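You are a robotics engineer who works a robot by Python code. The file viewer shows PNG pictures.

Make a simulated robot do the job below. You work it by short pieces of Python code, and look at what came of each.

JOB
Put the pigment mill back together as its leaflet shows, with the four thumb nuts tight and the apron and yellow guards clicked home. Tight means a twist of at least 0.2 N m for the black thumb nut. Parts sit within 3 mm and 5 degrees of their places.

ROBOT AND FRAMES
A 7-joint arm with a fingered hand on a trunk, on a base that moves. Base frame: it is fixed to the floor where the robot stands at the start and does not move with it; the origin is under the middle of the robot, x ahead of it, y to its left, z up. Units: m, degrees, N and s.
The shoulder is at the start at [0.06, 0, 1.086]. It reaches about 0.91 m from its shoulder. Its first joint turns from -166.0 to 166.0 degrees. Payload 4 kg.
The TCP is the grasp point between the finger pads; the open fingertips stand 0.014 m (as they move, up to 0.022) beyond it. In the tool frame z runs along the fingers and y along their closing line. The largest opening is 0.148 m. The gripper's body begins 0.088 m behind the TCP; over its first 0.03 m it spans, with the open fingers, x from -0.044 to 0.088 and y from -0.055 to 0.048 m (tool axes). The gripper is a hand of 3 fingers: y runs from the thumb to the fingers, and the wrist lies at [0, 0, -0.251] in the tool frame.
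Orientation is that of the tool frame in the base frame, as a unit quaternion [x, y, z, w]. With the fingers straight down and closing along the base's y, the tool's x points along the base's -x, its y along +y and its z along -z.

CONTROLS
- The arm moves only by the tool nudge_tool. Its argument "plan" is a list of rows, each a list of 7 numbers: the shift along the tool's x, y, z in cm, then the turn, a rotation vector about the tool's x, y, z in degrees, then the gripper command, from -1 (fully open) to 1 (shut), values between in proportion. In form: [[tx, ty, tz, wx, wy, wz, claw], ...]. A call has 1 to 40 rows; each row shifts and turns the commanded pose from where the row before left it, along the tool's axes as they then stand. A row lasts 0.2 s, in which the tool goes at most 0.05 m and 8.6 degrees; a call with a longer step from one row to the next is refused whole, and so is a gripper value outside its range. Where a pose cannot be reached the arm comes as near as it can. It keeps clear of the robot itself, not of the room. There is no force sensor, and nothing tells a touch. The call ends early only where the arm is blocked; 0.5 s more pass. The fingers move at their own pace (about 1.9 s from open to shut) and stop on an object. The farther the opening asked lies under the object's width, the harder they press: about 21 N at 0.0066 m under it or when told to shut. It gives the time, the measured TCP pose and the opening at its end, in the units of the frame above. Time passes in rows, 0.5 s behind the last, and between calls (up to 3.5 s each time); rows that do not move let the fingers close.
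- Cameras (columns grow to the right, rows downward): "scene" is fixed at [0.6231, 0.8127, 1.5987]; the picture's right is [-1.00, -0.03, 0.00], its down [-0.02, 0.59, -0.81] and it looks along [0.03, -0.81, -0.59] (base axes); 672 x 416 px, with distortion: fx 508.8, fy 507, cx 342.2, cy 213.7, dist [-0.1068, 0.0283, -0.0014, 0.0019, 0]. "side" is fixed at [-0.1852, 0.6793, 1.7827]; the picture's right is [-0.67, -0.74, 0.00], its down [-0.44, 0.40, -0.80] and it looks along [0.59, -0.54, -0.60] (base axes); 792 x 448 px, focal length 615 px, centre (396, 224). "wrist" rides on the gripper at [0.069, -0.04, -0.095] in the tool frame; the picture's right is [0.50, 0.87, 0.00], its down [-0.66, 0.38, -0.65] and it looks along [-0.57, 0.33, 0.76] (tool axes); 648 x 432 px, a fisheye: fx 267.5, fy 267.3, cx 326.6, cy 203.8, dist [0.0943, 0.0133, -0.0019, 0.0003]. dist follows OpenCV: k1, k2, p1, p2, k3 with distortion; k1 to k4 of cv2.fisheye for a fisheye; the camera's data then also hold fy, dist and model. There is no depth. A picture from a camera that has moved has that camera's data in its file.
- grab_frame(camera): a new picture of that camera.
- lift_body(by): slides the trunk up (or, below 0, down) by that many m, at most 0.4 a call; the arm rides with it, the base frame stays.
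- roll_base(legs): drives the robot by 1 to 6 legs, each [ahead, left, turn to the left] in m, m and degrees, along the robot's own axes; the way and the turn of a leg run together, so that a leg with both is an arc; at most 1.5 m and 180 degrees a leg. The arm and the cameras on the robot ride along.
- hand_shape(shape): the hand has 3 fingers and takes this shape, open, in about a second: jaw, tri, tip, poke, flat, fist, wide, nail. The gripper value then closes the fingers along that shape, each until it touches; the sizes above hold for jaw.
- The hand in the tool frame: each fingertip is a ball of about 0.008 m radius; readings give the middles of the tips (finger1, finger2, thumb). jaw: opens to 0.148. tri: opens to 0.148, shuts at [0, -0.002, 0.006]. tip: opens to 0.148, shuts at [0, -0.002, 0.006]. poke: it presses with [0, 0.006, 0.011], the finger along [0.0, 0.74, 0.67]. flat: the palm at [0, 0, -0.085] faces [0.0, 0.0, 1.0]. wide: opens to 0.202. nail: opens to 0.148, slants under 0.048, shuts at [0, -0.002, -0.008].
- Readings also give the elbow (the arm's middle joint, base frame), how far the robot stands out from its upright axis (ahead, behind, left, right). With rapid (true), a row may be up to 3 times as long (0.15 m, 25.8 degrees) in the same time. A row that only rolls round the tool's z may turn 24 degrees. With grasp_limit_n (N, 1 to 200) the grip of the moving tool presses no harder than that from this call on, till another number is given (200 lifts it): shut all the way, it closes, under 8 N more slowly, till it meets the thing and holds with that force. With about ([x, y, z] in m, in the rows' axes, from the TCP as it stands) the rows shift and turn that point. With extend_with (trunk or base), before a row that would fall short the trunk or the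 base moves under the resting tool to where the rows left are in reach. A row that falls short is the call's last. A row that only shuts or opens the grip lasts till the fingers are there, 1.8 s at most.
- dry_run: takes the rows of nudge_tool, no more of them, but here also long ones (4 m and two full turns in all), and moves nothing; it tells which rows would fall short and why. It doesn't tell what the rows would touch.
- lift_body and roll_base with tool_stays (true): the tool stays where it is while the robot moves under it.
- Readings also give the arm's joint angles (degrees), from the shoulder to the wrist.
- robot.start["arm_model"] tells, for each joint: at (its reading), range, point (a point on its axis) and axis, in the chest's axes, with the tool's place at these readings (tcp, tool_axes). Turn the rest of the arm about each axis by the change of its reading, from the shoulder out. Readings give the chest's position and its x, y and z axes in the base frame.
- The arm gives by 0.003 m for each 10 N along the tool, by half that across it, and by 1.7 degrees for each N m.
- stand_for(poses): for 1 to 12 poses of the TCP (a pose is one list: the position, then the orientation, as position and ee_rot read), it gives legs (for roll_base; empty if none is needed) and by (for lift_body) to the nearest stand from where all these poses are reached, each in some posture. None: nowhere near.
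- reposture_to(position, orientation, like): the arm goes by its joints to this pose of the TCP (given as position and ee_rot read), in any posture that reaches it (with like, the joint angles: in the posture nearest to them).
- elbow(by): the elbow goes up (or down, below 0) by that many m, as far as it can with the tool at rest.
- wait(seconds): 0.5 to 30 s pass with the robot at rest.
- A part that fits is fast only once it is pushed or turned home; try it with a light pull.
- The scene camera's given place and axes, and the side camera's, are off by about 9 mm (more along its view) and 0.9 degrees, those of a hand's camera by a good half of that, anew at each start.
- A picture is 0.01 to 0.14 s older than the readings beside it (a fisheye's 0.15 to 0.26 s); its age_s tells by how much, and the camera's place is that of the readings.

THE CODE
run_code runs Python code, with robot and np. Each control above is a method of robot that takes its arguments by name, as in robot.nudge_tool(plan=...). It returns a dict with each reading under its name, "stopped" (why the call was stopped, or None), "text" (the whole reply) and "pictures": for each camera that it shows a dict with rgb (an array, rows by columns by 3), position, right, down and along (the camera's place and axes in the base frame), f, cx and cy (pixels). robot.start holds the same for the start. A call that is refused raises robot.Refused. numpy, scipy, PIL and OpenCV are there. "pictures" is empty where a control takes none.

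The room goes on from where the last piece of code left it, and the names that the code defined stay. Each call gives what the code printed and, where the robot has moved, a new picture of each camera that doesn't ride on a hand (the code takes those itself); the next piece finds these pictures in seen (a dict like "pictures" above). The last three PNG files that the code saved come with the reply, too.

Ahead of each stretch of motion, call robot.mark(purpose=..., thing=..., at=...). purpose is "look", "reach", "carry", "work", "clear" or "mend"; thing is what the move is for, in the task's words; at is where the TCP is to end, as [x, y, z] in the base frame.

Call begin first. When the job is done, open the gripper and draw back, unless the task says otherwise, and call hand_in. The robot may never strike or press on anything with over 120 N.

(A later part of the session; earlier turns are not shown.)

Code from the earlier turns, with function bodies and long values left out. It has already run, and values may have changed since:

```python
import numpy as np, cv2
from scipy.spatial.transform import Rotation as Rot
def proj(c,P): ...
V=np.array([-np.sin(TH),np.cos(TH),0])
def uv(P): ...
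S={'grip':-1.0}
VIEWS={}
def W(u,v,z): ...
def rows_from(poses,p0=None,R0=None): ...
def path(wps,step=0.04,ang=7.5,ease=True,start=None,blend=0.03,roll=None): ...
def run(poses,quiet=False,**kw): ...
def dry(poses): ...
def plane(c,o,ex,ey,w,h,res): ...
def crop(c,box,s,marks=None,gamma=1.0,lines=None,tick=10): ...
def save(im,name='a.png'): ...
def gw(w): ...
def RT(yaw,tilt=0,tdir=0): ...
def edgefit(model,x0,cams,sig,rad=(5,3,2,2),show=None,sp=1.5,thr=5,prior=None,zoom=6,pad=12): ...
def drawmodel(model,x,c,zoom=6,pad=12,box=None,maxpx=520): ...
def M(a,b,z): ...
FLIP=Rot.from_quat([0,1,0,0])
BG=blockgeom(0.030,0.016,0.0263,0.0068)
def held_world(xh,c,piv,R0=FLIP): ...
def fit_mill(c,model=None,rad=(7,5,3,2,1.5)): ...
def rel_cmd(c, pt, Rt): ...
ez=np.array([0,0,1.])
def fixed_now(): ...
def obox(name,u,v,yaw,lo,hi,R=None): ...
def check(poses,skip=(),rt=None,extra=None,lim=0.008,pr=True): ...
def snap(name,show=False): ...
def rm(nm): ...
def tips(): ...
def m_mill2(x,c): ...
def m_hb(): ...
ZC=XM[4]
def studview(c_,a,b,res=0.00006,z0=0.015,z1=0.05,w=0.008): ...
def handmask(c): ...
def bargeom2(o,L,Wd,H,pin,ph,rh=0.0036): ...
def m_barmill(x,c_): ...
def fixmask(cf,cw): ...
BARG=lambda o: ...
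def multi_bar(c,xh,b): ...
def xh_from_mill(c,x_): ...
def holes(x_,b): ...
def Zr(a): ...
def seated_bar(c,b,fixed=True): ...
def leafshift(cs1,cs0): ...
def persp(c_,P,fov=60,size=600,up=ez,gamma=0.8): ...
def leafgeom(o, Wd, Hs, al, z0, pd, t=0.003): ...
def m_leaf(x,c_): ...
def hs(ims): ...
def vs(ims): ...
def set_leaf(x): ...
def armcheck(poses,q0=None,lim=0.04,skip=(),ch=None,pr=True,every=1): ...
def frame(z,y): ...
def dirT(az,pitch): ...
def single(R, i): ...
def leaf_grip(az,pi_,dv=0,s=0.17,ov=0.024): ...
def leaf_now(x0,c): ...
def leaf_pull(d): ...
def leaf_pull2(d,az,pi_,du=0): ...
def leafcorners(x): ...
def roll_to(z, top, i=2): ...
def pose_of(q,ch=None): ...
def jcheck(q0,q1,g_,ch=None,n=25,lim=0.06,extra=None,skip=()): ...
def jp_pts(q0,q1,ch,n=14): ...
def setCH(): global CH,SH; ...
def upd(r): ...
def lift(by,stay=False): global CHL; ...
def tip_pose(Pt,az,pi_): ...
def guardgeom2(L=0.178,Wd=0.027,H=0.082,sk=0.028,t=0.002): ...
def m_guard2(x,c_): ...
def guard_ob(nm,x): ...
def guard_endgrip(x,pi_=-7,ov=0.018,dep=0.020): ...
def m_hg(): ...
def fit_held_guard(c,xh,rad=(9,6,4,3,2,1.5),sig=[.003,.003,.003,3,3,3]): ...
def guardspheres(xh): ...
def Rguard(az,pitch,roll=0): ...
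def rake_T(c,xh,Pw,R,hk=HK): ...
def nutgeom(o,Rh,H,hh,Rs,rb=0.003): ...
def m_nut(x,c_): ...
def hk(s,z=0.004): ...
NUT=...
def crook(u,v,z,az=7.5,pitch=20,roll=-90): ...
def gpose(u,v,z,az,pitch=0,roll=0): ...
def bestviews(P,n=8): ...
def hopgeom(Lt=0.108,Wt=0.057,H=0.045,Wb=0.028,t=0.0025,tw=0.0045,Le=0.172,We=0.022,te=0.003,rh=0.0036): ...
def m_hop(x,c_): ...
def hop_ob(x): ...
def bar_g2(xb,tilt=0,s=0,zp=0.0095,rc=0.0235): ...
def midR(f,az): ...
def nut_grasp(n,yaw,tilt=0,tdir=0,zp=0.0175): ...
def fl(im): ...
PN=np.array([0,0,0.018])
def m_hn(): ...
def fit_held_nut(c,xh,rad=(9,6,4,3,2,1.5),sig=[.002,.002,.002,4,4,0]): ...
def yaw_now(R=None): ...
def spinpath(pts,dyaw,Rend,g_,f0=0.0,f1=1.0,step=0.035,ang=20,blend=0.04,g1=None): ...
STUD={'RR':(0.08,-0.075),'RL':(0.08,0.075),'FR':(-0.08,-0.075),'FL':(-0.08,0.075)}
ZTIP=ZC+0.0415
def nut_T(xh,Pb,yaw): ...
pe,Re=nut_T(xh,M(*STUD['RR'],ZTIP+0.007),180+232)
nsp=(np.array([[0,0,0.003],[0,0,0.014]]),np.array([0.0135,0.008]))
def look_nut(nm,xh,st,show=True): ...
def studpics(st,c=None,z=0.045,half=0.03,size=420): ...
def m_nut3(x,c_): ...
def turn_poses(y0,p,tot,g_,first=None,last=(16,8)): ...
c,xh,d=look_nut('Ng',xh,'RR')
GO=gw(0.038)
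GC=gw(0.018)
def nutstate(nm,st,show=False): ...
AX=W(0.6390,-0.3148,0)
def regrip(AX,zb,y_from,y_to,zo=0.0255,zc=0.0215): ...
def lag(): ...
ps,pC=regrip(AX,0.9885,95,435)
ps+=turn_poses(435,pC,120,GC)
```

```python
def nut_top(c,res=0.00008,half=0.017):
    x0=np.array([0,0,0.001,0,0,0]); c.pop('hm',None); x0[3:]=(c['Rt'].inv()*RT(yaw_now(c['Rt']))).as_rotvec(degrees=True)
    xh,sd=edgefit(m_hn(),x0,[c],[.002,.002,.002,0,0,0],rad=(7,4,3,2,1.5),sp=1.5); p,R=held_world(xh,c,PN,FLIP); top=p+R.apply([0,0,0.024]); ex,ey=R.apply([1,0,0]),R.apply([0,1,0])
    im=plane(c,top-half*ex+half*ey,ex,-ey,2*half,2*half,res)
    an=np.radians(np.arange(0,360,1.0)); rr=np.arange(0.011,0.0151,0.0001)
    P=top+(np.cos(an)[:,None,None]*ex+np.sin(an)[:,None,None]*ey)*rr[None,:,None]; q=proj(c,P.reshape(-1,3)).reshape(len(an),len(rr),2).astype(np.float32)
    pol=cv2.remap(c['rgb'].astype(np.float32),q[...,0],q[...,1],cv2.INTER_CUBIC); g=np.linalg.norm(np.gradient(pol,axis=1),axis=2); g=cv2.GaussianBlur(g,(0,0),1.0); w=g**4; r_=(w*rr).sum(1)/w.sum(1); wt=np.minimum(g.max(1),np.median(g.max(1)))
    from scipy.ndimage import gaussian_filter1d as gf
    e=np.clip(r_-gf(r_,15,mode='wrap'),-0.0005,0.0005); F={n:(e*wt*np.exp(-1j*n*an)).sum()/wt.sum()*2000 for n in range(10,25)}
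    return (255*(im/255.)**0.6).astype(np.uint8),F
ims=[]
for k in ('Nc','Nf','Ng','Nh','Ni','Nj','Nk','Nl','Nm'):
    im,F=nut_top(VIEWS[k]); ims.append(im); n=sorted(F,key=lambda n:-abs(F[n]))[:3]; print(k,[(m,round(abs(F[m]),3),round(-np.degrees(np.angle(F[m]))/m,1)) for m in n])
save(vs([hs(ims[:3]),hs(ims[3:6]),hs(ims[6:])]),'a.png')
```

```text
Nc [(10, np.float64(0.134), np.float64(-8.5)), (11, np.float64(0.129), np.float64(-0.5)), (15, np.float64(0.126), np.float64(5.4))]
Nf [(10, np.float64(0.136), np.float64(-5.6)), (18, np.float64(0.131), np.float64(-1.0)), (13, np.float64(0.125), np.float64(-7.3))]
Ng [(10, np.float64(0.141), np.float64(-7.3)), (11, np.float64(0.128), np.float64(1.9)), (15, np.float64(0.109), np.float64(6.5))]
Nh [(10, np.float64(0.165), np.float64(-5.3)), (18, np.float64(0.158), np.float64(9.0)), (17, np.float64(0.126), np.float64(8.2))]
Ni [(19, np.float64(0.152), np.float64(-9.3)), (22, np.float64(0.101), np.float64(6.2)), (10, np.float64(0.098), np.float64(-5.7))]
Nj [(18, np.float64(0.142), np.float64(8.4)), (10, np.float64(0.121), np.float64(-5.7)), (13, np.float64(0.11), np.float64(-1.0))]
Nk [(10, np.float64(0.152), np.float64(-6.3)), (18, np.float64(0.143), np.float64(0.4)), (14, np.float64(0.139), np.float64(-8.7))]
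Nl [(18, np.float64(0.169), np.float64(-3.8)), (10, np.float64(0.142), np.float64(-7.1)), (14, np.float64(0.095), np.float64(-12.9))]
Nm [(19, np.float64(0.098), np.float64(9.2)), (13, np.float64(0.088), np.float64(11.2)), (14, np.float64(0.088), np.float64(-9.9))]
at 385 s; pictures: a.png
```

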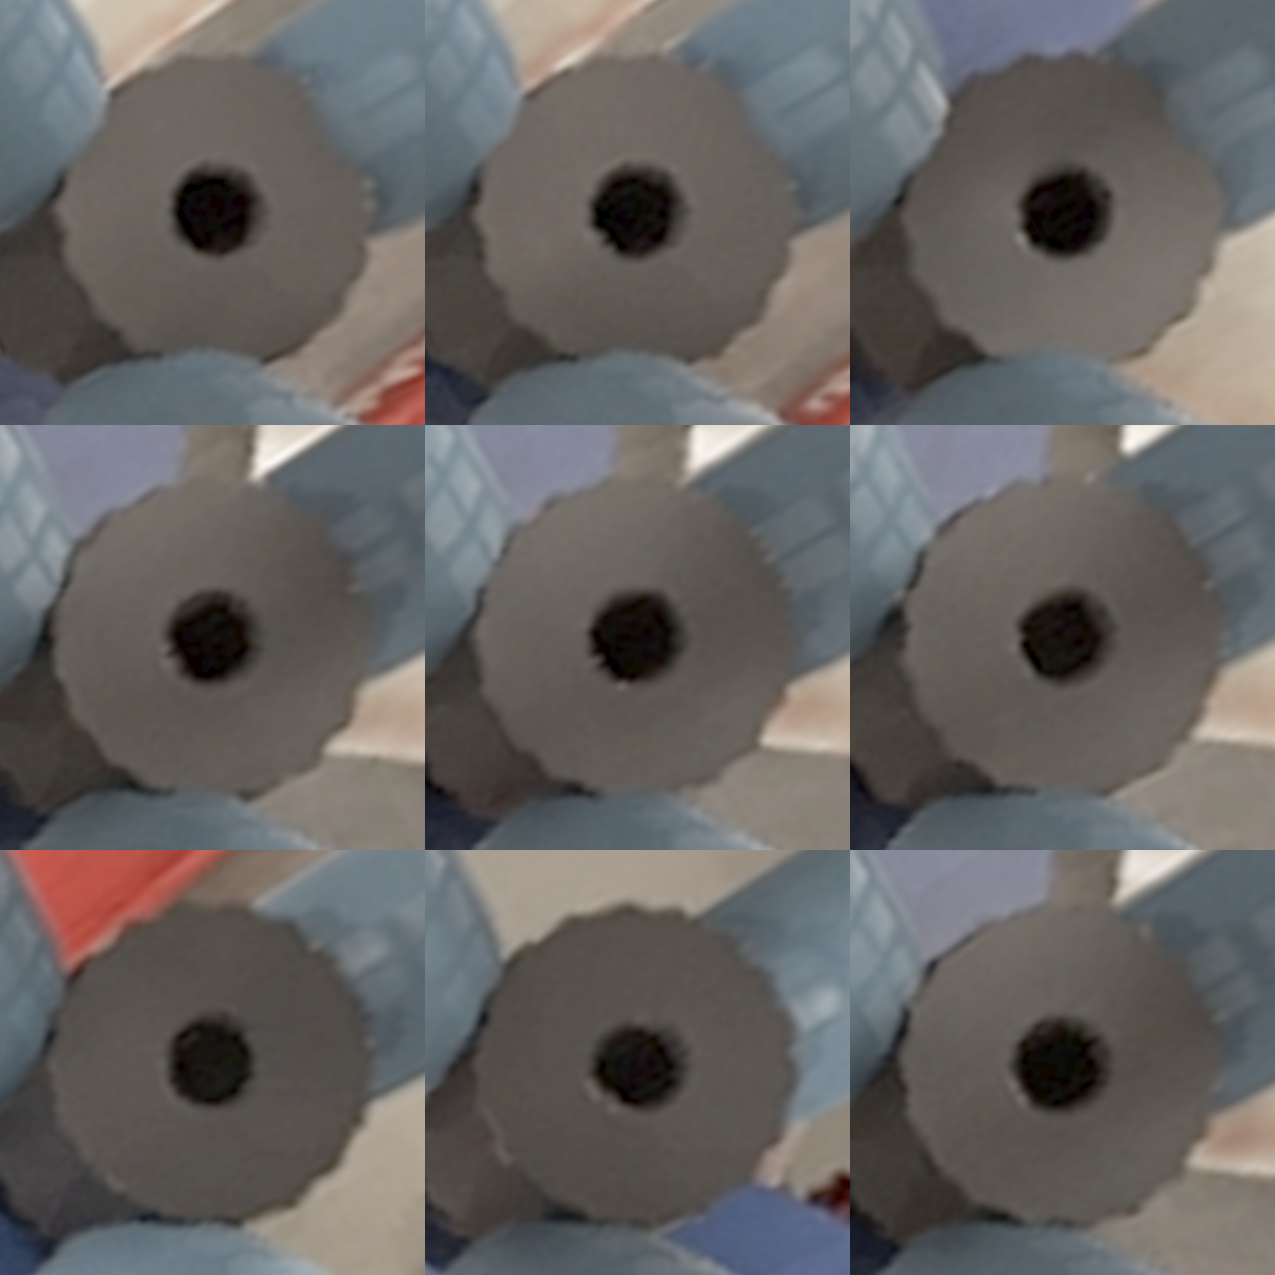

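```python
from scipy.ndimage import gaussian_filter1d as gf
def knurl(c,ret=False):
    x0=np.array([0,0,0.001,0,0,0]); c.pop('hm',None); x0[3:]=(c['Rt'].inv()*RT(yaw_now(c['Rt']))).as_rotvec(degrees=True)
    xh,sd=edgefit(m_hn(),x0,[c],[.002,.002,.002,0,0,0],rad=(7,4,3,2,1.5),sp=1.5); p,R=held_world(xh,c,PN,FLIP); top=p+R.apply([0,0,0.024]); ex,ey=R.apply([1,0,0]),R.apply([0,1,0])
    an=np.radians(np.arange(0,360,1.0)); rr=np.arange(0.0116,0.01441,0.0001)
    P=top+(np.cos(an)[:,None,None]*ex+np.sin(an)[:,None,None]*ey)*rr[None,:,None]; q=proj(c,P.reshape(-1,3)).reshape(len(an),len(rr),2).astype(np.float32)
    pol=cv2.remap(c['rgb'].astype(np.float32),q[...,0],q[...,1],cv2.INTER_CUBIC).mean(2)
    I=gf(pol[:,:3].mean(1),4,mode='wrap'); O=gf(pol[:,-3:].mean(1),3,mode='wrap'); ct=O-I; al=np.clip((pol-I[:,None])/np.where(abs(ct)<1,1,ct)[:,None],-0.2,1.2); e=-al.sum(1)*0.1
    w=np.minimum(abs(ct),25)**2; e=e-gf(e*w,9,mode='wrap')/gf(w,9,mode='wrap'); e=np.clip(e,-.35,.35); F={n:(e*w*np.exp(-1j*n*an)).sum()/w.sum()*2 for n in range(12,25)}
    ph=(-np.degrees(np.angle(F[18]))/18); y=yaw_now(c['Rt'])
    print('knurl amp',round(abs(F[18]),3),'others',round(max(abs(F[n]) for n in F if abs(n-18)>1),3),'phase in hand',round(ph%20,1),'in world',round((ph+y)%20,1),'yaw',round(y,1)); return ph%20,(ph+y)%20
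for k in ('Nc','Nd','Ne','Nf','Ng','Nh','Ni','Nj','Nk','Nl','Nm'): print(k,end=' '); knurl(VIEWS[k])
```

```text
Nc knurl amp 0.07 others 0.135 phase in hand 1.0 in world 13.0 yaw 52.0
Nd knurl amp 0.076 others 0.175 phase in hand 2.3 in world 14.3 yaw 51.9
Ne knurl amp 0.088 others 0.16 phase in hand 17.9 in world 9.8 yaw 51.9
Nf knurl amp 0.14 others 0.154 phase in hand 0.2 in world 12.0 yaw 51.8
Ng knurl amp 0.127 others 0.153 phase in hand 2.7 in world 14.7 yaw 112.0
Nh knurl amp 0.194 others 0.133 phase in hand 9.1 in world 4.0 yaw 95.0
Ni knurl amp 0.081 others 0.11 phase in hand 19.1 in world 14.2 yaw 95.1
Nj knurl amp 0.126 others 0.109 phase in hand 8.2 in world 3.2 yaw 95.0
Nk knurl amp 0.144 others 0.103 phase in hand 1.4 in world 16.5 yaw 315.1
Nl knurl amp 0.128 others 0.074 phase in hand 14.8 in world 19.7 yaw 204.9
Nm knurl amp 0.069 others 0.082 phase in hand 18.9 in world 13.9 yaw 95.0
at 385 s; pictures: none, as the robot has not moved
```

```python
ps,pC=regrip(AX,0.9880,95,435,zc=0.0205)
ps+=turn_poses(435,pC,120,GC)
run(ps); lag()
c,p,d=nutstate('Nn','RR',True)
```

```text
t 391.3 stop None p [ 0.7    -0.1318  1.0079] err mm [-0.1 -0.4 -0.6] deg [ 0.14  0.08 -0.15] w 0.0233 q [9.7, 22.7, 4.3, 95.6, -1.9, 61.8, -49.6] trunk [-0.517, 0.073]
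lag [-4.1  2.6 -2.2] centre [ 0.9 -0. ]
mill [0.1702 1.1372] -0.5181670454822085 -0.1227418959358928 [-0.1424  0.2666] (279, 0.27845007920519316)
nut vs stud tip [  0.01  -0.74 -12.23] world [ 0.6387 -0.3146  0.9876] held [1.3 0.3 1. ] tip z 1001.5 tips [[16.3, 7.4, 5.6], [-14.2, 7.8, 5.1], [0.3, -17.1, 4.6]] defl [ 0.7 -0.8 -1.9] twist [-0.02  0.06  0.09]
at 391 s; pictures: scene, side, a.png
```

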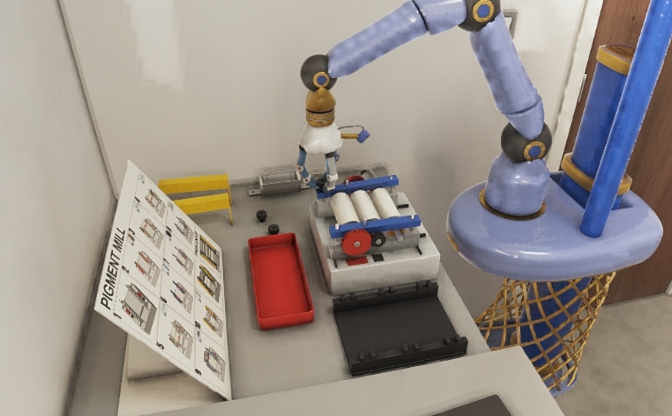

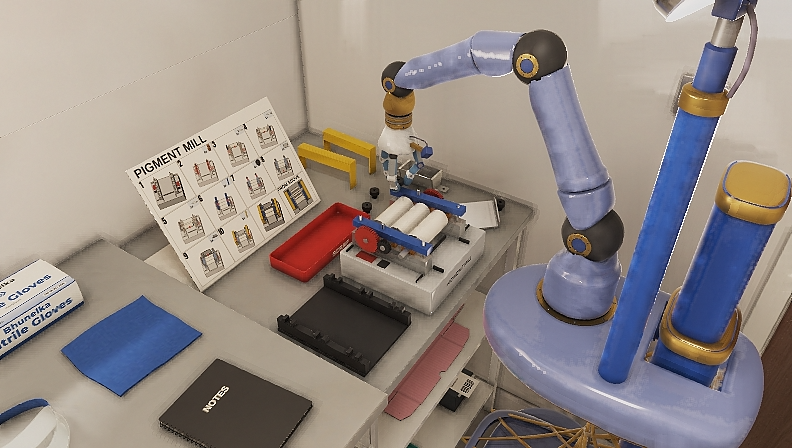

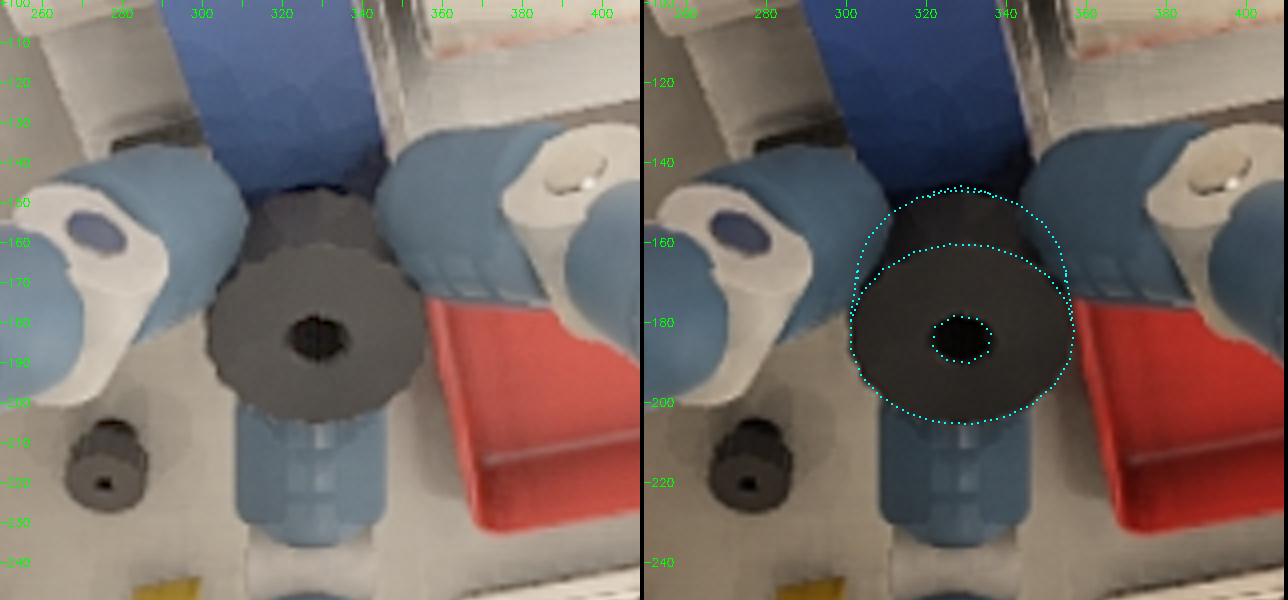

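```python
def bar_state(c,b,x0=None,show=False):
    cs,cd=fixed_now()
    for cf in (cs,cd): fixmask(cf,c); fit_mill(cf,m_mill2,(3,2,1.5,1.2))
    x0=[0,b,ZC+0.0141,0,0,0,0.189,0.022,0.015,0.0225,0.0135] if x0 is None else x0
    x_,sd=edgefit(m_barmill,x0,[cs,cd],[.0005,.0005,.003,0.5,2,0.3,0,0,0,0,0],rad=(5,3,2,1.5,1.2),sp=1.5); R=Rot.from_rotvec(x_[3:6],degrees=True)
    print('bar',np.round((x_[:3]-[0,b,ZC])*1000,2),np.round(x_[3:6],2),edgefit.q,'front/rear height',[round(((x_[:3]+R.apply([s*0.08,0,0]))[2]-ZC)*1000,2) for s in (-1,1)])
    if show: save([drawmodel(m_barmill,x_,cf,7,10,maxpx=700) for cf in (cs,cd)],'b.png')
    return x_
x_=bar_state(c,-0.075,[0,-0.075,ZC+0.016,0,1.5,0,0.189,0.022,0.015,0.0225,0.0135],show=True)
print(BG[1])
```

```text
mill [ 0.2555 -2.4592] -0.09966670828683322 -0.8326559300143953 [ 0.0459 -0.2023] (270, 0.18285419060257302)
mill [-0.957 -0.178] 0.03566811525273761 -0.4583235877008461 [ 0.1125 -0.0729] (269, 0.18616824119148506)
bar [-0.24  0.23 17.13] [-0.44  3.51 -0.01] (333, 0.1786531374155963) front/rear height [np.float64(22.03), np.float64(12.23)]
[((-0.015, -0.008, 0), (-0.008199999999999999, 0.008, 0.0263)), ((0.008199999999999999, -0.008, 0), (0.015, 0.008, 0.0263)), ((-0.015, -0.008, 0), (0.015, 0.008, 0.013300000000000001))]
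at 391 s; pictures: b.png
```

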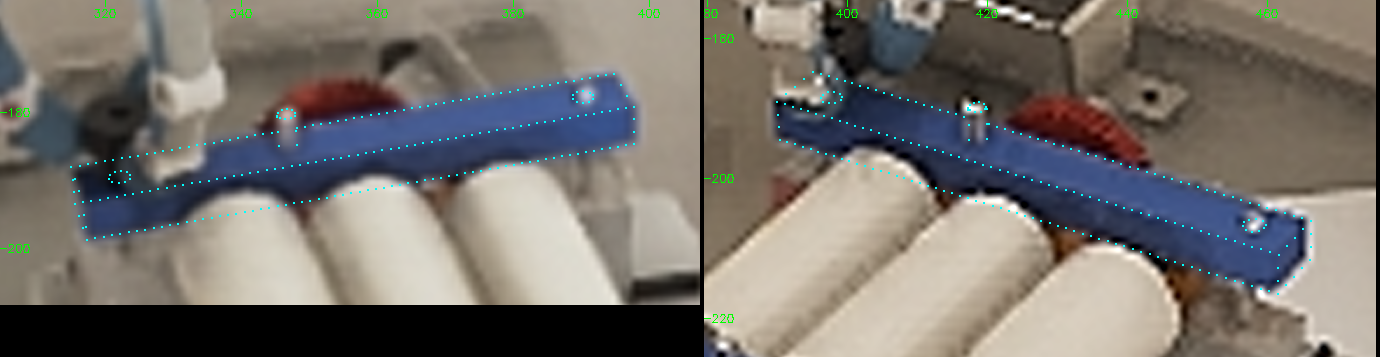

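```python
robot.mark(purpose='mend',thing='first black thumb nut (back it off until the blue bar lies level)',at=[float(x) for x in pC])
run(turn_poses(315,pC,-120,GC))
c=snap('No'); x_=bar_state(c,-0.075,x_)
```

```text
t 393.5 stop None p [ 0.7012 -0.1305  1.0065] err mm [ 1.1  0.9 -2. ] deg [-0.24  0.08  0.05] w 0.0229 q [27.0, 24.8, 27.3, 95.4, -12.6, 63.0, -161.0] trunk [-0.517, 0.073]
mill [ 0.2585 -2.5637] -0.09244276424226816 -0.8419753278200158 [ 0.0338 -0.2057] (269, 0.1939286800897888)
mill [-0.9702 -0.2061] 0.05936066009535612 -0.4233220121611122 [ 0.1117 -0.0728] (270, 0.1907295296159658)
bar [-0.21  0.45 16.26] [-0.68  2.41 -0.09] (333, 0.1821932191913116) front/rear height [np.float64(19.62), np.float64(12.91)]
at 393 s; pictures: scene, side
```

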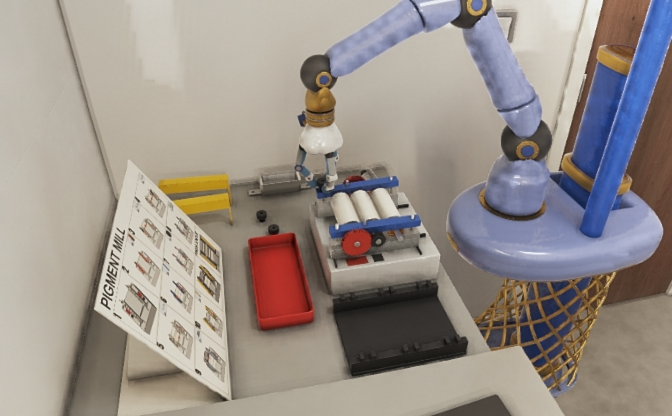

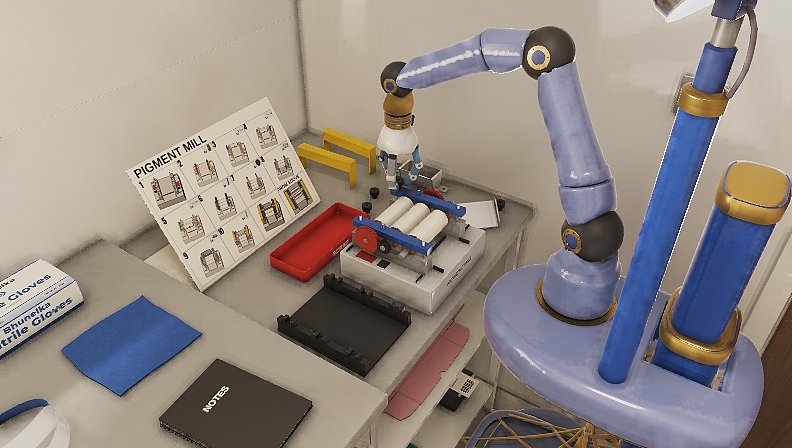

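```python
def regrip(AX,zb,y_from,y_to,zo=0.0255,zc=0.021):
    pO=np.r_[AX[:2],zb+zo]; pC=np.r_[AX[:2],zb+zc]; sg=np.sign(y_to-y_from)
    ps=[(pO-0.002*ez,RT(y_from),gw(0.030)),(pO,RT(y_from+8*sg),GO)]+turn_poses(y_from+8*sg,pO,-(y_to-y_from-8*sg),GO,first=[16],last=(16,8))
    return ps+[((pO+pC)/2,RT(y_to),gw(0.026)),(pC,RT(y_to),GC)],pC
ps,pC=regrip(AX,0.9885,435,135)
ps+=turn_poses(135,pC,-300,GC)
run(ps)
c,p,d=nutstate('Np','RR'); x_=bar_state(c,-0.075,show=True)
```

```text
t 400.5 stop None p [ 0.7003 -0.1321  1.0091] err mm [ 0.2 -0.7 -0.4] deg [-0.32 -0.16  0.05] w 0.0236 q [28.1, 24.7, 28.7, 95.6, -13.4, 63.1, -160.5] trunk [-0.517, 0.073]
mill [-3.3248  1.7114] 1.6945597710703857 0.09305646463966438 [ 0.1229 -0.181 ] (265, 0.22262829806225135)
nut vs stud tip [  0.61  -4.17 -11.34] world [ 0.6385 -0.3145  0.989 ] held [-1.   0.5  1.4] tip z 1003.9 tips [[15.5, 8.4, 5.3], [-15.4, 9.8, 4.6], [0.3, -17.1, 3.8]] defl [ 0.  -0.9 -1.1] twist [ 0.11  0.3  -0.11]
mill [ 0.2707 -2.5163] -0.10457666920177688 -0.8167499731091855 [ 0.0399 -0.217 ] (266, 0.1798630913263114)
mill [-1.0194 -0.0652] 0.08281822280249085 -0.29477513950143086 [ 0.0972 -0.0824] (271, 0.18562316230334197)
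bar [ 0.01  0.17 13.74] [-0.41  0.08 -0.08] (336, 0.18130107776732252) front/rear height [np.float64(13.85), np.float64(13.63)]
at 400 s; pictures: scene, side, b.png
```

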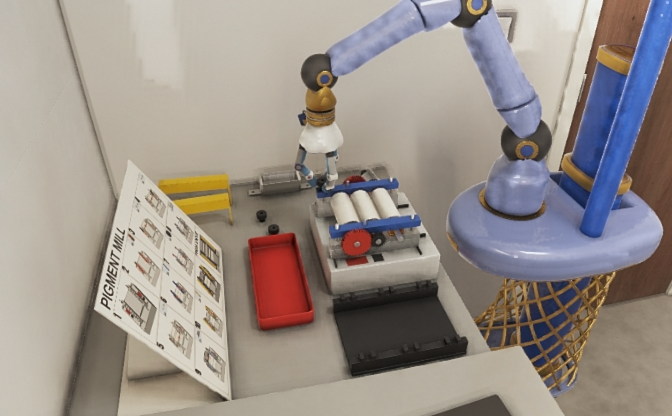

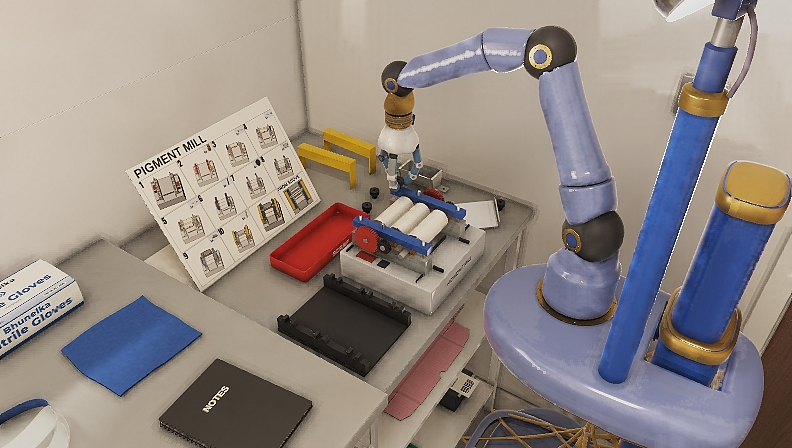

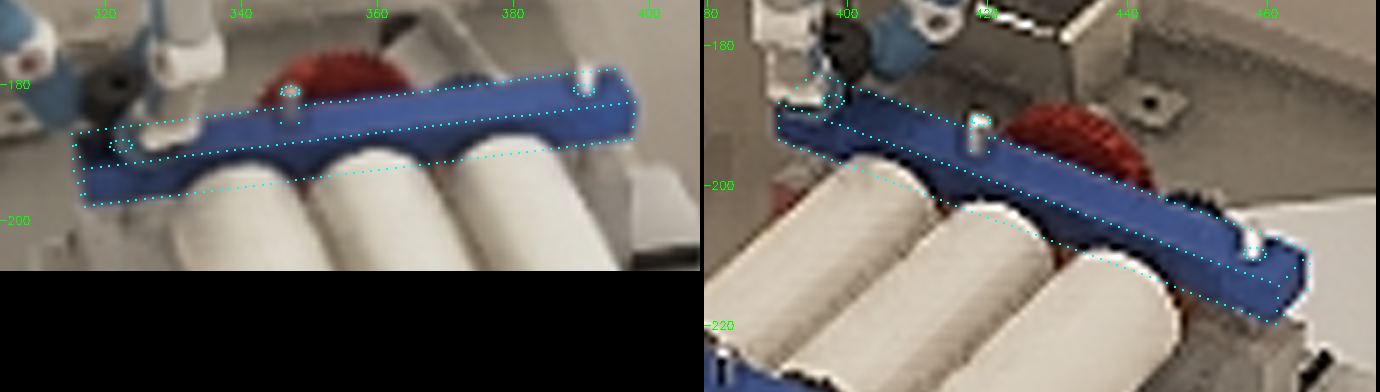

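```python
def nut_ob(st,zb=ZC+0.029):
    p=uv(M(*STUD[st],0)); obox('N'+st,p[0],p[1],0,(-0.012,-0.012,zb),(0.012,0.012,zb+0.025))
nut_ob('RR')
NUT['nut4']=np.array([0.7728,-0.4192]); NUT['nut2']=np.array([0.7545,-0.3505]); NUT['nut3']=np.array([0.4705,-0.5497])
go=gw(0.042)
pg,Rg=nut_grasp(NUT['nut4'],390); p0=S['cp'].copy()
robot.mark(purpose='reach',thing='second black thumb nut',at=[float(x) for x in pg])
run([(p0+0.002*ez,S['cR'],gw(0.031)),(p0+0.005*ez,S['cR'],go)],quiet=True)
ps=spinpath([p0+0.045*ez,W(0.755,-0.405,1.02),pg+0.075*ez,pg+0.045*ez],-45,Rg,go,f0=0.1,f1=0.85,step=0.04,ang=8)
check(ps,lim=0.02); armcheck(ps)
run(ps+[ps[-1]]*2)
c=snap('Oa')
xn,sdn=edgefit(m_nut,np.r_[NUT['nut4'],0,0.013,0.024,0.012,0.007],[c],[.004,.004,0,0,0,0,0],rad=(9,6,4,3,2,1.5)); print(xn,sdn,edgefit.q)
save([crop(c,(0,0,648,432),1.5,tick=100),drawmodel(m_nut,xn,c,6,20)],'a.png')
```

```text
clearance mm {'NRR': (11.3, 0)}
arm clearance {} ik err mm 0.0 q end [  22.   56.   15.   54.  -14.   71. -128.]
t 404.1 stop None p [ 0.8563 -0.1954  0.9188] err mm [-0.8  0.5  0. ] deg [-0.15  0.06  0.05] w 0.0423 q [21.5, 56.4, 15.6, 53.9, -13.8, 71.4, -128.1] trunk [-0.517, 0.073]
[ 0.7758 -0.4173  0.      0.013   0.024   0.012   0.007 ] [0.0001 0.0001 0.     0.     0.     0.     0.    ] (94, 0.23458398322018628)
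at 404 s; pictures: scene, side, a.png
```

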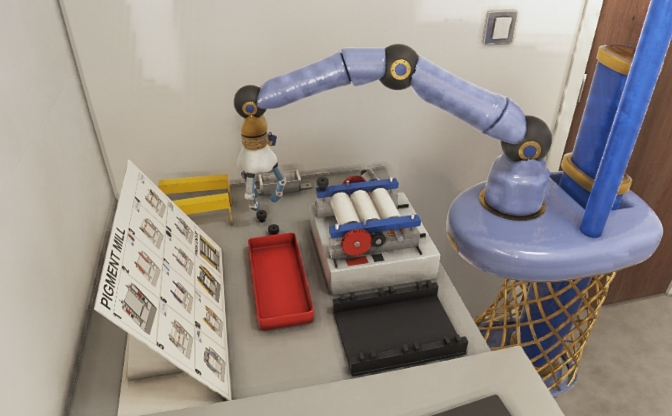

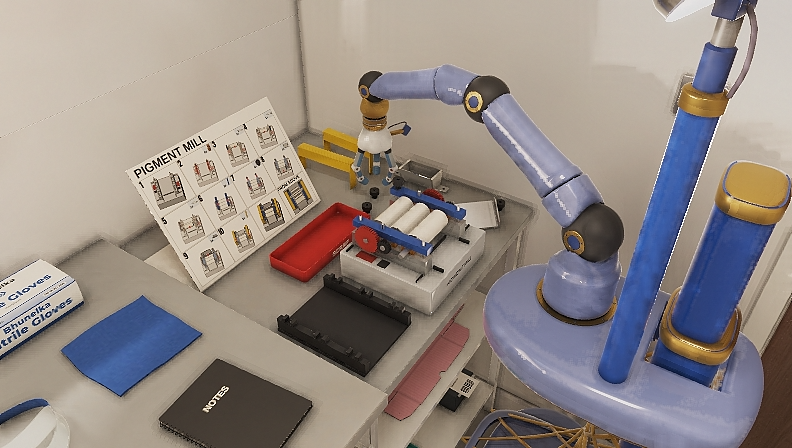

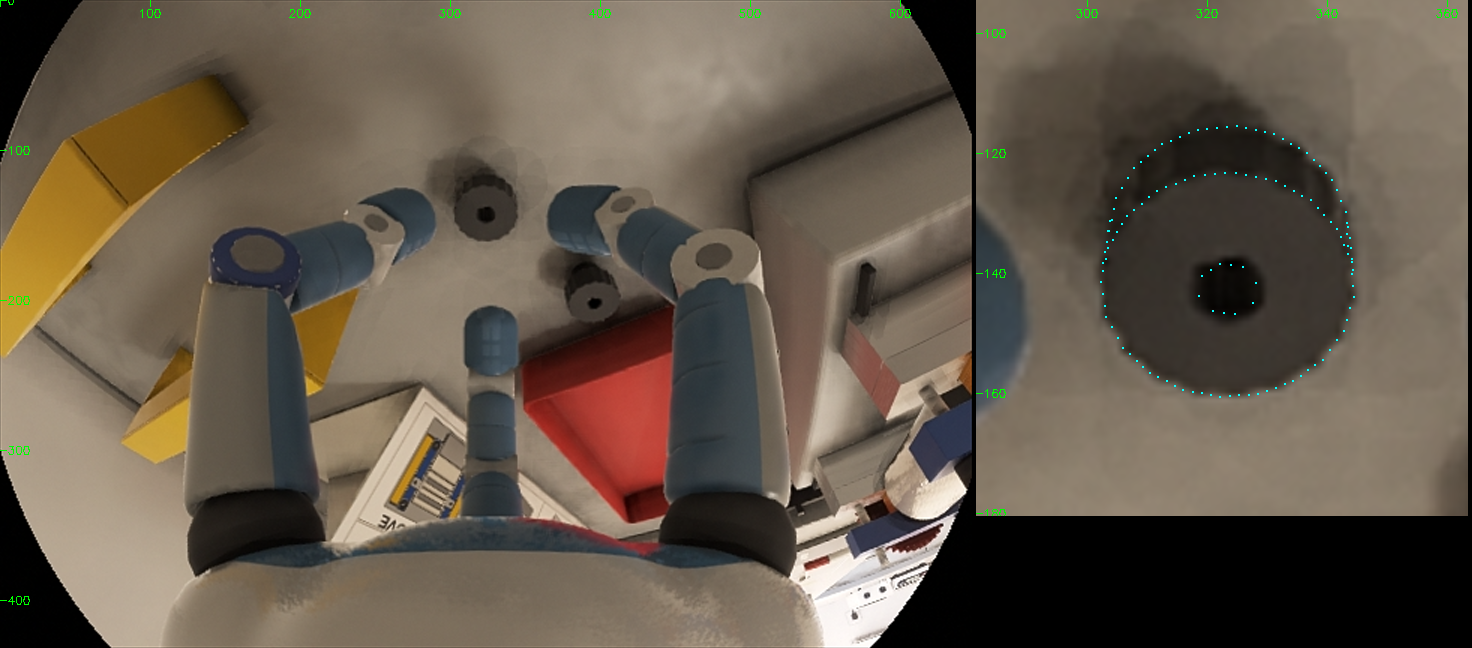

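```python
NUT['nut4']=np.array([0.7751,-0.4180])
pg,Rg=nut_grasp(NUT['nut4'],390); pc,Rc_=rel_cmd(c,pg,Rg)
run(path([(pc,Rc_,go)],step=0.02)+[(pc,Rc_,gw(0.034)),(pc,Rc_,gw(0.026)),(pc,Rc_,GC)]); lag(); print(tips())
assert 0.02<S['r']['opening']<0.034
rm('nut4')
xh=np.array([-0.0003,-0.0006,0.0025,0,0,0])
pe,Re=nut_T(xh,M(*STUD['FR'],ZTIP+0.007),435)
p0=S['cp']
ps=spinpath([p0+0.10*ez,W(0.69,-0.395,pe[2]+0.025),pe+0.022*ez,pe],45,Re,GC,f0=0.2,f1=0.9,step=0.04,ang=8); print(len(ps))
check(ps,rt=0.017,extra=nsp,lim=0.02,skip=('table',)); Q=armcheck(ps); dry(ps)
robot.mark(purpose='carry',thing='second black thumb nut',at=[float(x) for x in pe])
run(ps+[ps[-1]]*2)
c,xh,d=look_nut('Ob',xh,'FR'); lag()
save(studpics('FR',c,z=0.05),'b.png')
```

```text
t 407.1 stop None p [ 0.8602 -0.1938  0.8729] err mm [ 0.9  0.9 -2.4] deg [-0.32  0.27  0.07] w 0.0296 q [21.2, 60.2, 15.1, 54.3, -14.4, 67.1, -127.7] trunk [-0.517, 0.073]
lag [-3.  -5.9  3. ] centre [-1.  -1.1]
[[14.4, 6.7, 2.7], [-15.0, 9.0, 2.5], [-0.1, -18.4, 4.4]]
Traceback (most recent call last):
  File "code252", line 5, in <module>
    assert 0.02<S['r']['opening']<0.034
                ~~~~~~^^^^^^^^^^^
KeyError: 'opening'
at 407 s; pictures: scene, side
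```

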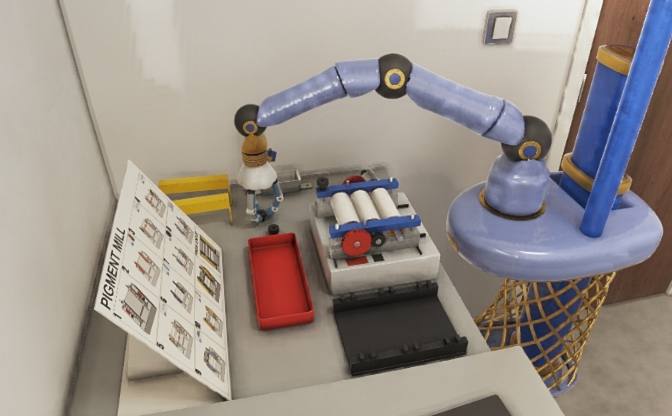

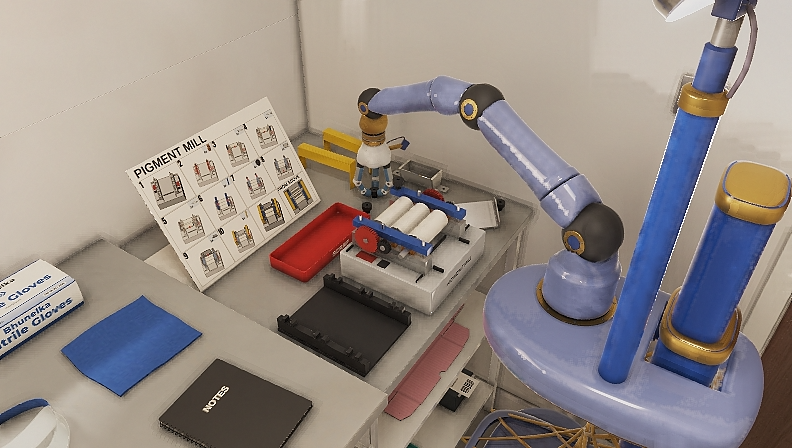

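```python
print([k for k in S['r']])
rm('nut4')
xh=np.array([-0.0003,-0.0006,0.0025,0,0,0])
pe,Re=nut_T(xh,M(*STUD['FR'],ZTIP+0.007),435)
p0=S['cp']
ps=spinpath([p0+0.10*ez,W(0.69,-0.395,pe[2]+0.025),pe+0.022*ez,pe],45,Re,GC,f0=0.2,f1=0.9,step=0.04,ang=8); print(len(ps))
cl=check(ps,rt=0.017,extra=nsp,lim=0.02,skip=('table',)); Q=armcheck(ps); t=dry(ps)
assert cl>0.005 and 'every row' in t
robot.mark(purpose='carry',thing='second black thumb nut',at=[float(x) for x in pe])
run(ps+[ps[-1]]*2)
c,xh,d=look_nut('Ob',xh,'FR'); lag()
save(studpics('FR',c,z=0.05),'b.png')
```

```text
['stopped', 'text', 't', 'position', 'ee_rot', 'width', 'shape', 'fingertips', 'joint angles', 'elbow', "joints allow a turn about the tool's z of", 'trunk travel left (down, up)', 'robot x, y, heading', 'stands out', 'chest position', 'chest axes', 'pictures']
13
clearance mm {'studNR': (7.0, 12), 'barRs': (18.0, 12)}
arm clearance {} ik err mm 0.3 q end [ -12.   -5.  -20.  126.   -2.   58. -172.]
dry: every row is in reach
fingertips at the last pose, as now bent (base frame): [[0.538, -0.187, 1.023], [0.536, -0.158, 1.023], [0.563, -0.172, 1.022]]
t 411.2 stop None p [ 0.5451 -0.1713  1.028 ] err mm [0.2 1.3 0.3] deg [-0.16 -0.    0.05] w 0.0286 q [94.4, 35.7, 107.2, 126.4, -36.4, 69.9, -134.1] trunk [-0.517, 0.073]
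held [-0.7125 -0.6425  2.7337] [0.8567 3.5434 0.    ] (60, 0.2731347446782738) sd [0.3103 0.202  0.5301] [0.831  0.5062] world [ 0.4796 -0.3128  1.0063] z [0.0017 0.0642 0.9979]
tips on nut r,z [[16.3, 16.8], [18.4, 17.0], [16.0, 16.1]]
mill [ 0.3775 -0.7286] 0.2200296871337315 0.646007204699847 [-0.0544  0.0617] (332, 0.23145297308014323)
part vs seat mm [-0.23  0.84  5.35] deg [-3.08  2.39 75.38]
[[12.8, 8.6, 3.2], [-16.1, 9.2, 4.8], [-0.1, -16.7, 4.4]] defl [ 0.2019  0.7084 -0.6546]
lag [ 0.1 -2.5  5.9] centre [-1.8  0.1]
at 411 s; pictures: scene, side, a.png, b.png
```

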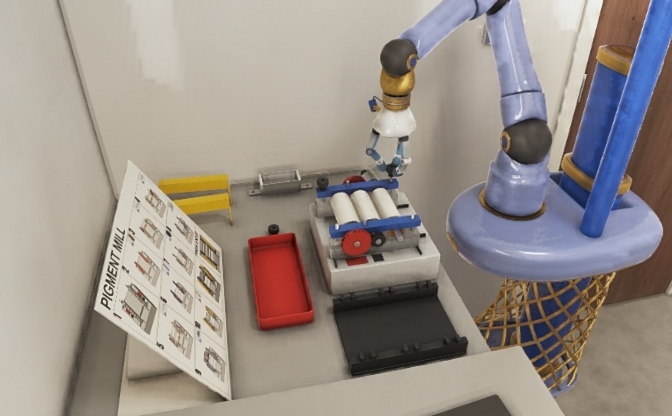

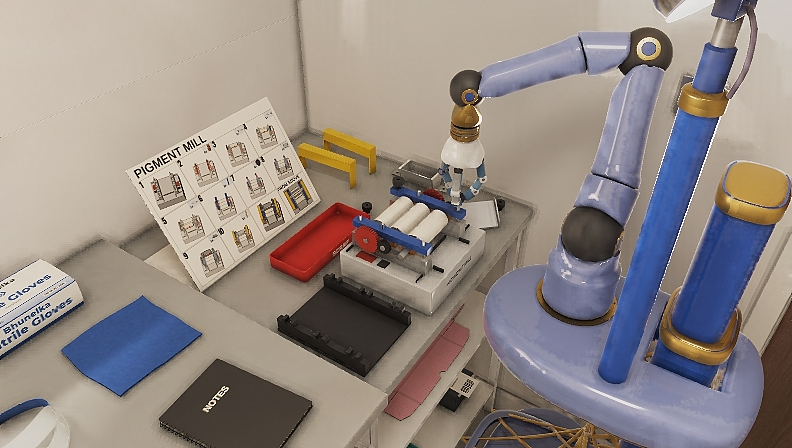

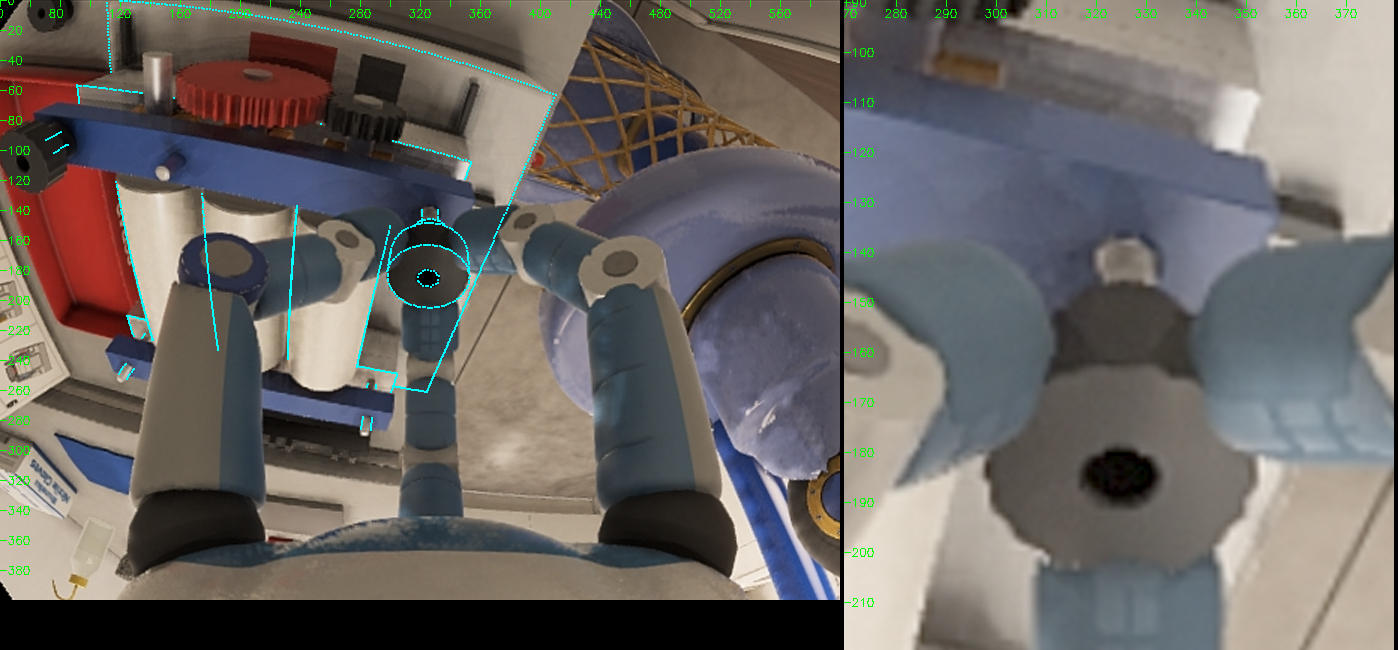

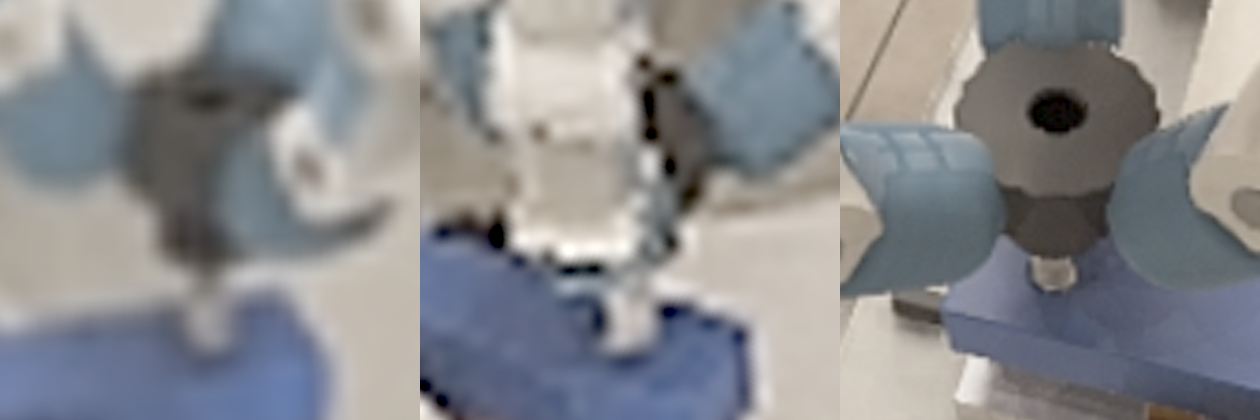

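```python
print('elbow',uv(np.array(S['r']['elbow'])),S['r']["joints allow a turn about the tool's z of"])
c,p,d=nutstate('Oc','FR'); mp,mR_=c['mill']; print(uv(mp+mR_.apply(np.r_[STUD['FR'],ZTIP])),uv(M(*STUD['FR'],ZTIP)))
def nutfit0(c):
    x0=np.array([0,0,0.002,0,0,0]); c.pop('hm',None); x0[3:]=(c['Rt'].inv()*RT(yaw_now(c['Rt']))).as_rotvec(degrees=True)
    xh,sd=edgefit(m_hn(),x0,[c],[.002,.002,.002,0,0,0],rad=(7,4,3,2,1.5),sp=1.5); p,R=held_world(xh,c,PN,FLIP); mp,mR_=c['mill']; return mR_.inv().apply(p-mp)
for k in ('Nc','Nd','Ne','Nf'): print(k,np.round((nutfit0(VIEWS[k])-np.r_[STUD['RR'],ZTIP])*1000,2))
```

```text
elbow [ 0.1987 -0.4533  1.3604] [340.0, -70.0]
mill [ 0.3742 -0.7246] 0.22077793807461416 0.6468816020158081 [-0.0638  0.0607] (334, 0.23909456698111026)
nut vs stud tip [0.22 0.57 6.58] world [ 0.48   -0.313   1.0076] held [ 0.5 -1.4  1.5] tip z 1022.9 tips [[12.8, 8.6, 3.2], [-16.1, 9.2, 4.8], [-0.1, -16.7, 4.4]] defl [ 0.2  0.7 -0.7] twist [ 0.    0.04 -0.  ]
[ 0.4798 -0.3136  1.001 ] [ 0.4791 -0.3126  1.0002]
Nc [0.72 2.6  5.61]
Nd [-0.06  2.08 -5.02]
Ne [ 0.06  1.81 -7.19]
Nf [-0.23  0.43 -7.49]
at 411 s; pictures: none, as the robot has not moved
```

```python
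p0=S['cp'].copy(); R0_=S['cR']; p1=p0+uv(np.zeros(3))-0.0006*V; 
run([(np.r_[p1[:2],z_],R0_,GC) for z_ in (1.0245,1.0215,1.0185,1.016,1.014,1.0130,1.0130)])
c,p,d=nutstate('Od','FR',True); lag()
```

```text
t 412.7 stop None p [ 0.5443 -0.1729  1.0147] err mm [-0.8  0.2  1.7] deg [-0.08 -0.08  0.05] w 0.0286 q [93.3, 35.9, 105.0, 127.7, -37.6, 67.9, -133.7] trunk [-0.517, 0.073]
mill [-0.8277  0.983 ] 0.1530763884652307 0.16577181774558283 [ 0.1173 -0.1761] (327, 0.32066084146320956)
nut vs stud tip [-0.09 -0.02 -6.36] world [ 0.4782 -0.312   0.9936] held [-1.3  0.2  2.8] tip z 1010.3 tips [[13.9, 8.1, 2.8], [-16.1, 9.2, 4.8], [-0.1, -16.7, 4.4]] defl [-0.4 -0.   1.3] twist [ 0.04 -0.03 -0.07]
lag [-3.3 -0.9  4.4] centre [-1.4  0.4]
at 413 s; pictures: scene, side, a.png
```

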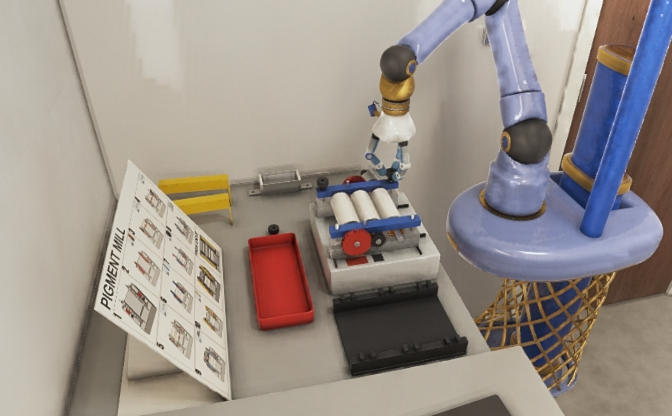

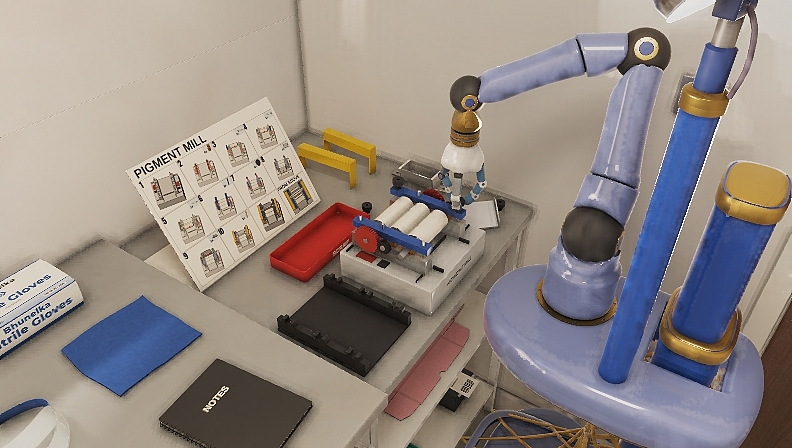

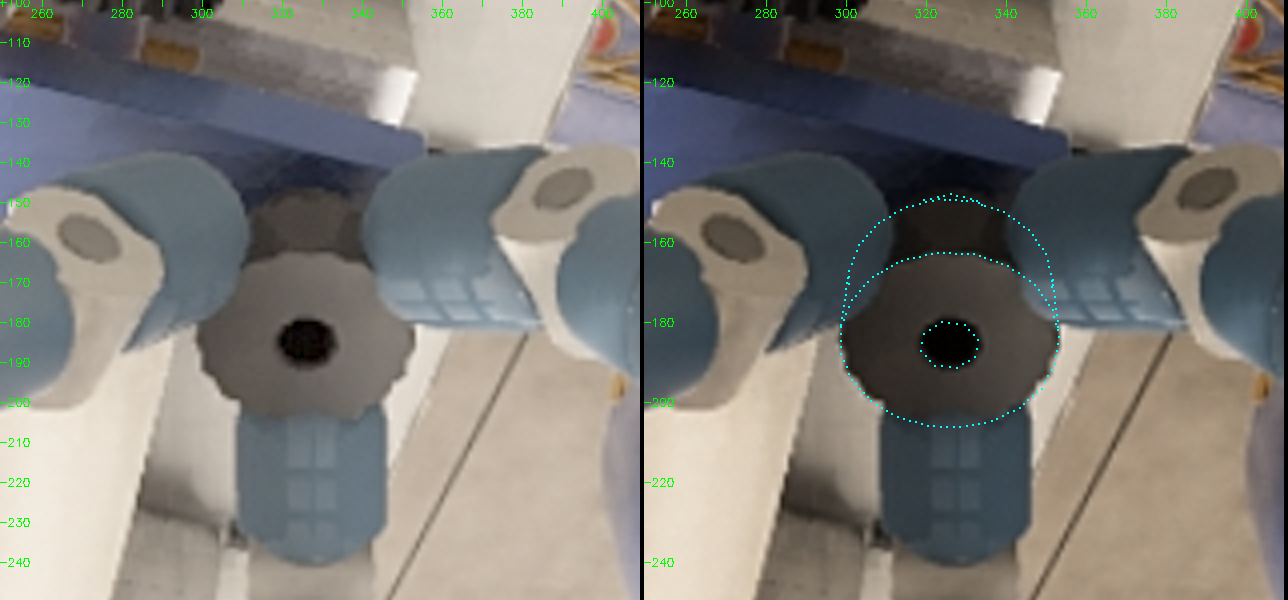

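```python
AX=W(0.4788,-0.3127,0); pA=np.r_[AX[:2],1.0128]
ps=turn_poses(435,pA,340,GC); t=robot.dry_run(plan=rows_from(ps))['text']; print(t)
assert 'every row' in t
robot.mark(purpose='work',thing='second black thumb nut (screw it down tight)',at=[float(x) for x in pA-0.005*ez])
run(ps); print('elbow',uv(np.array(S['r']['elbow'])),S['r']["joints allow a turn about the tool's z of"])
c,p,d=nutstate('Oe','FR',True); lag()
```

```text
every row is in reach
fingertips at the last pose, as now bent (base frame): [[0.543, -0.189, 1.008], [0.531, -0.161, 1.007], [0.561, -0.167, 1.008]]
t 416.6 stop None p [ 0.5451 -0.1734  1.0136] err mm [-0.2 -1.   0.8] deg [ 0.19 -0.13  0.27] w 0.0287 q [131.1, 5.0, 124.1, 127.8, -4.9, 55.0, 170.8] trunk [-0.517, 0.073]
elbow [ 0.1927 -0.2908  1.4205] [0.0, -360.0]
mill [ 0.3279 -0.9569] -0.14038912288577776 -0.21176609233950408 [-0.0654  0.0242] (356, 0.2874176085188977)
nut vs stud tip [-1.1   0.8  -7.99] world [ 0.4782 -0.3125  0.9921] held [-1.5  0.8  2.6] tip z 1009.2 tips [[14.8, 9.0, 3.1], [-15.4, 8.6, 3.2], [-0.1, -16.7, 4.4]] defl [ 0.6 -1.1 -0.1] twist [ 0.15 -0.13 -0.29]
lag [-0.5  2.   0.3] centre [-0.2  0.5]
at 417 s; pictures: scene, side, a.png
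```

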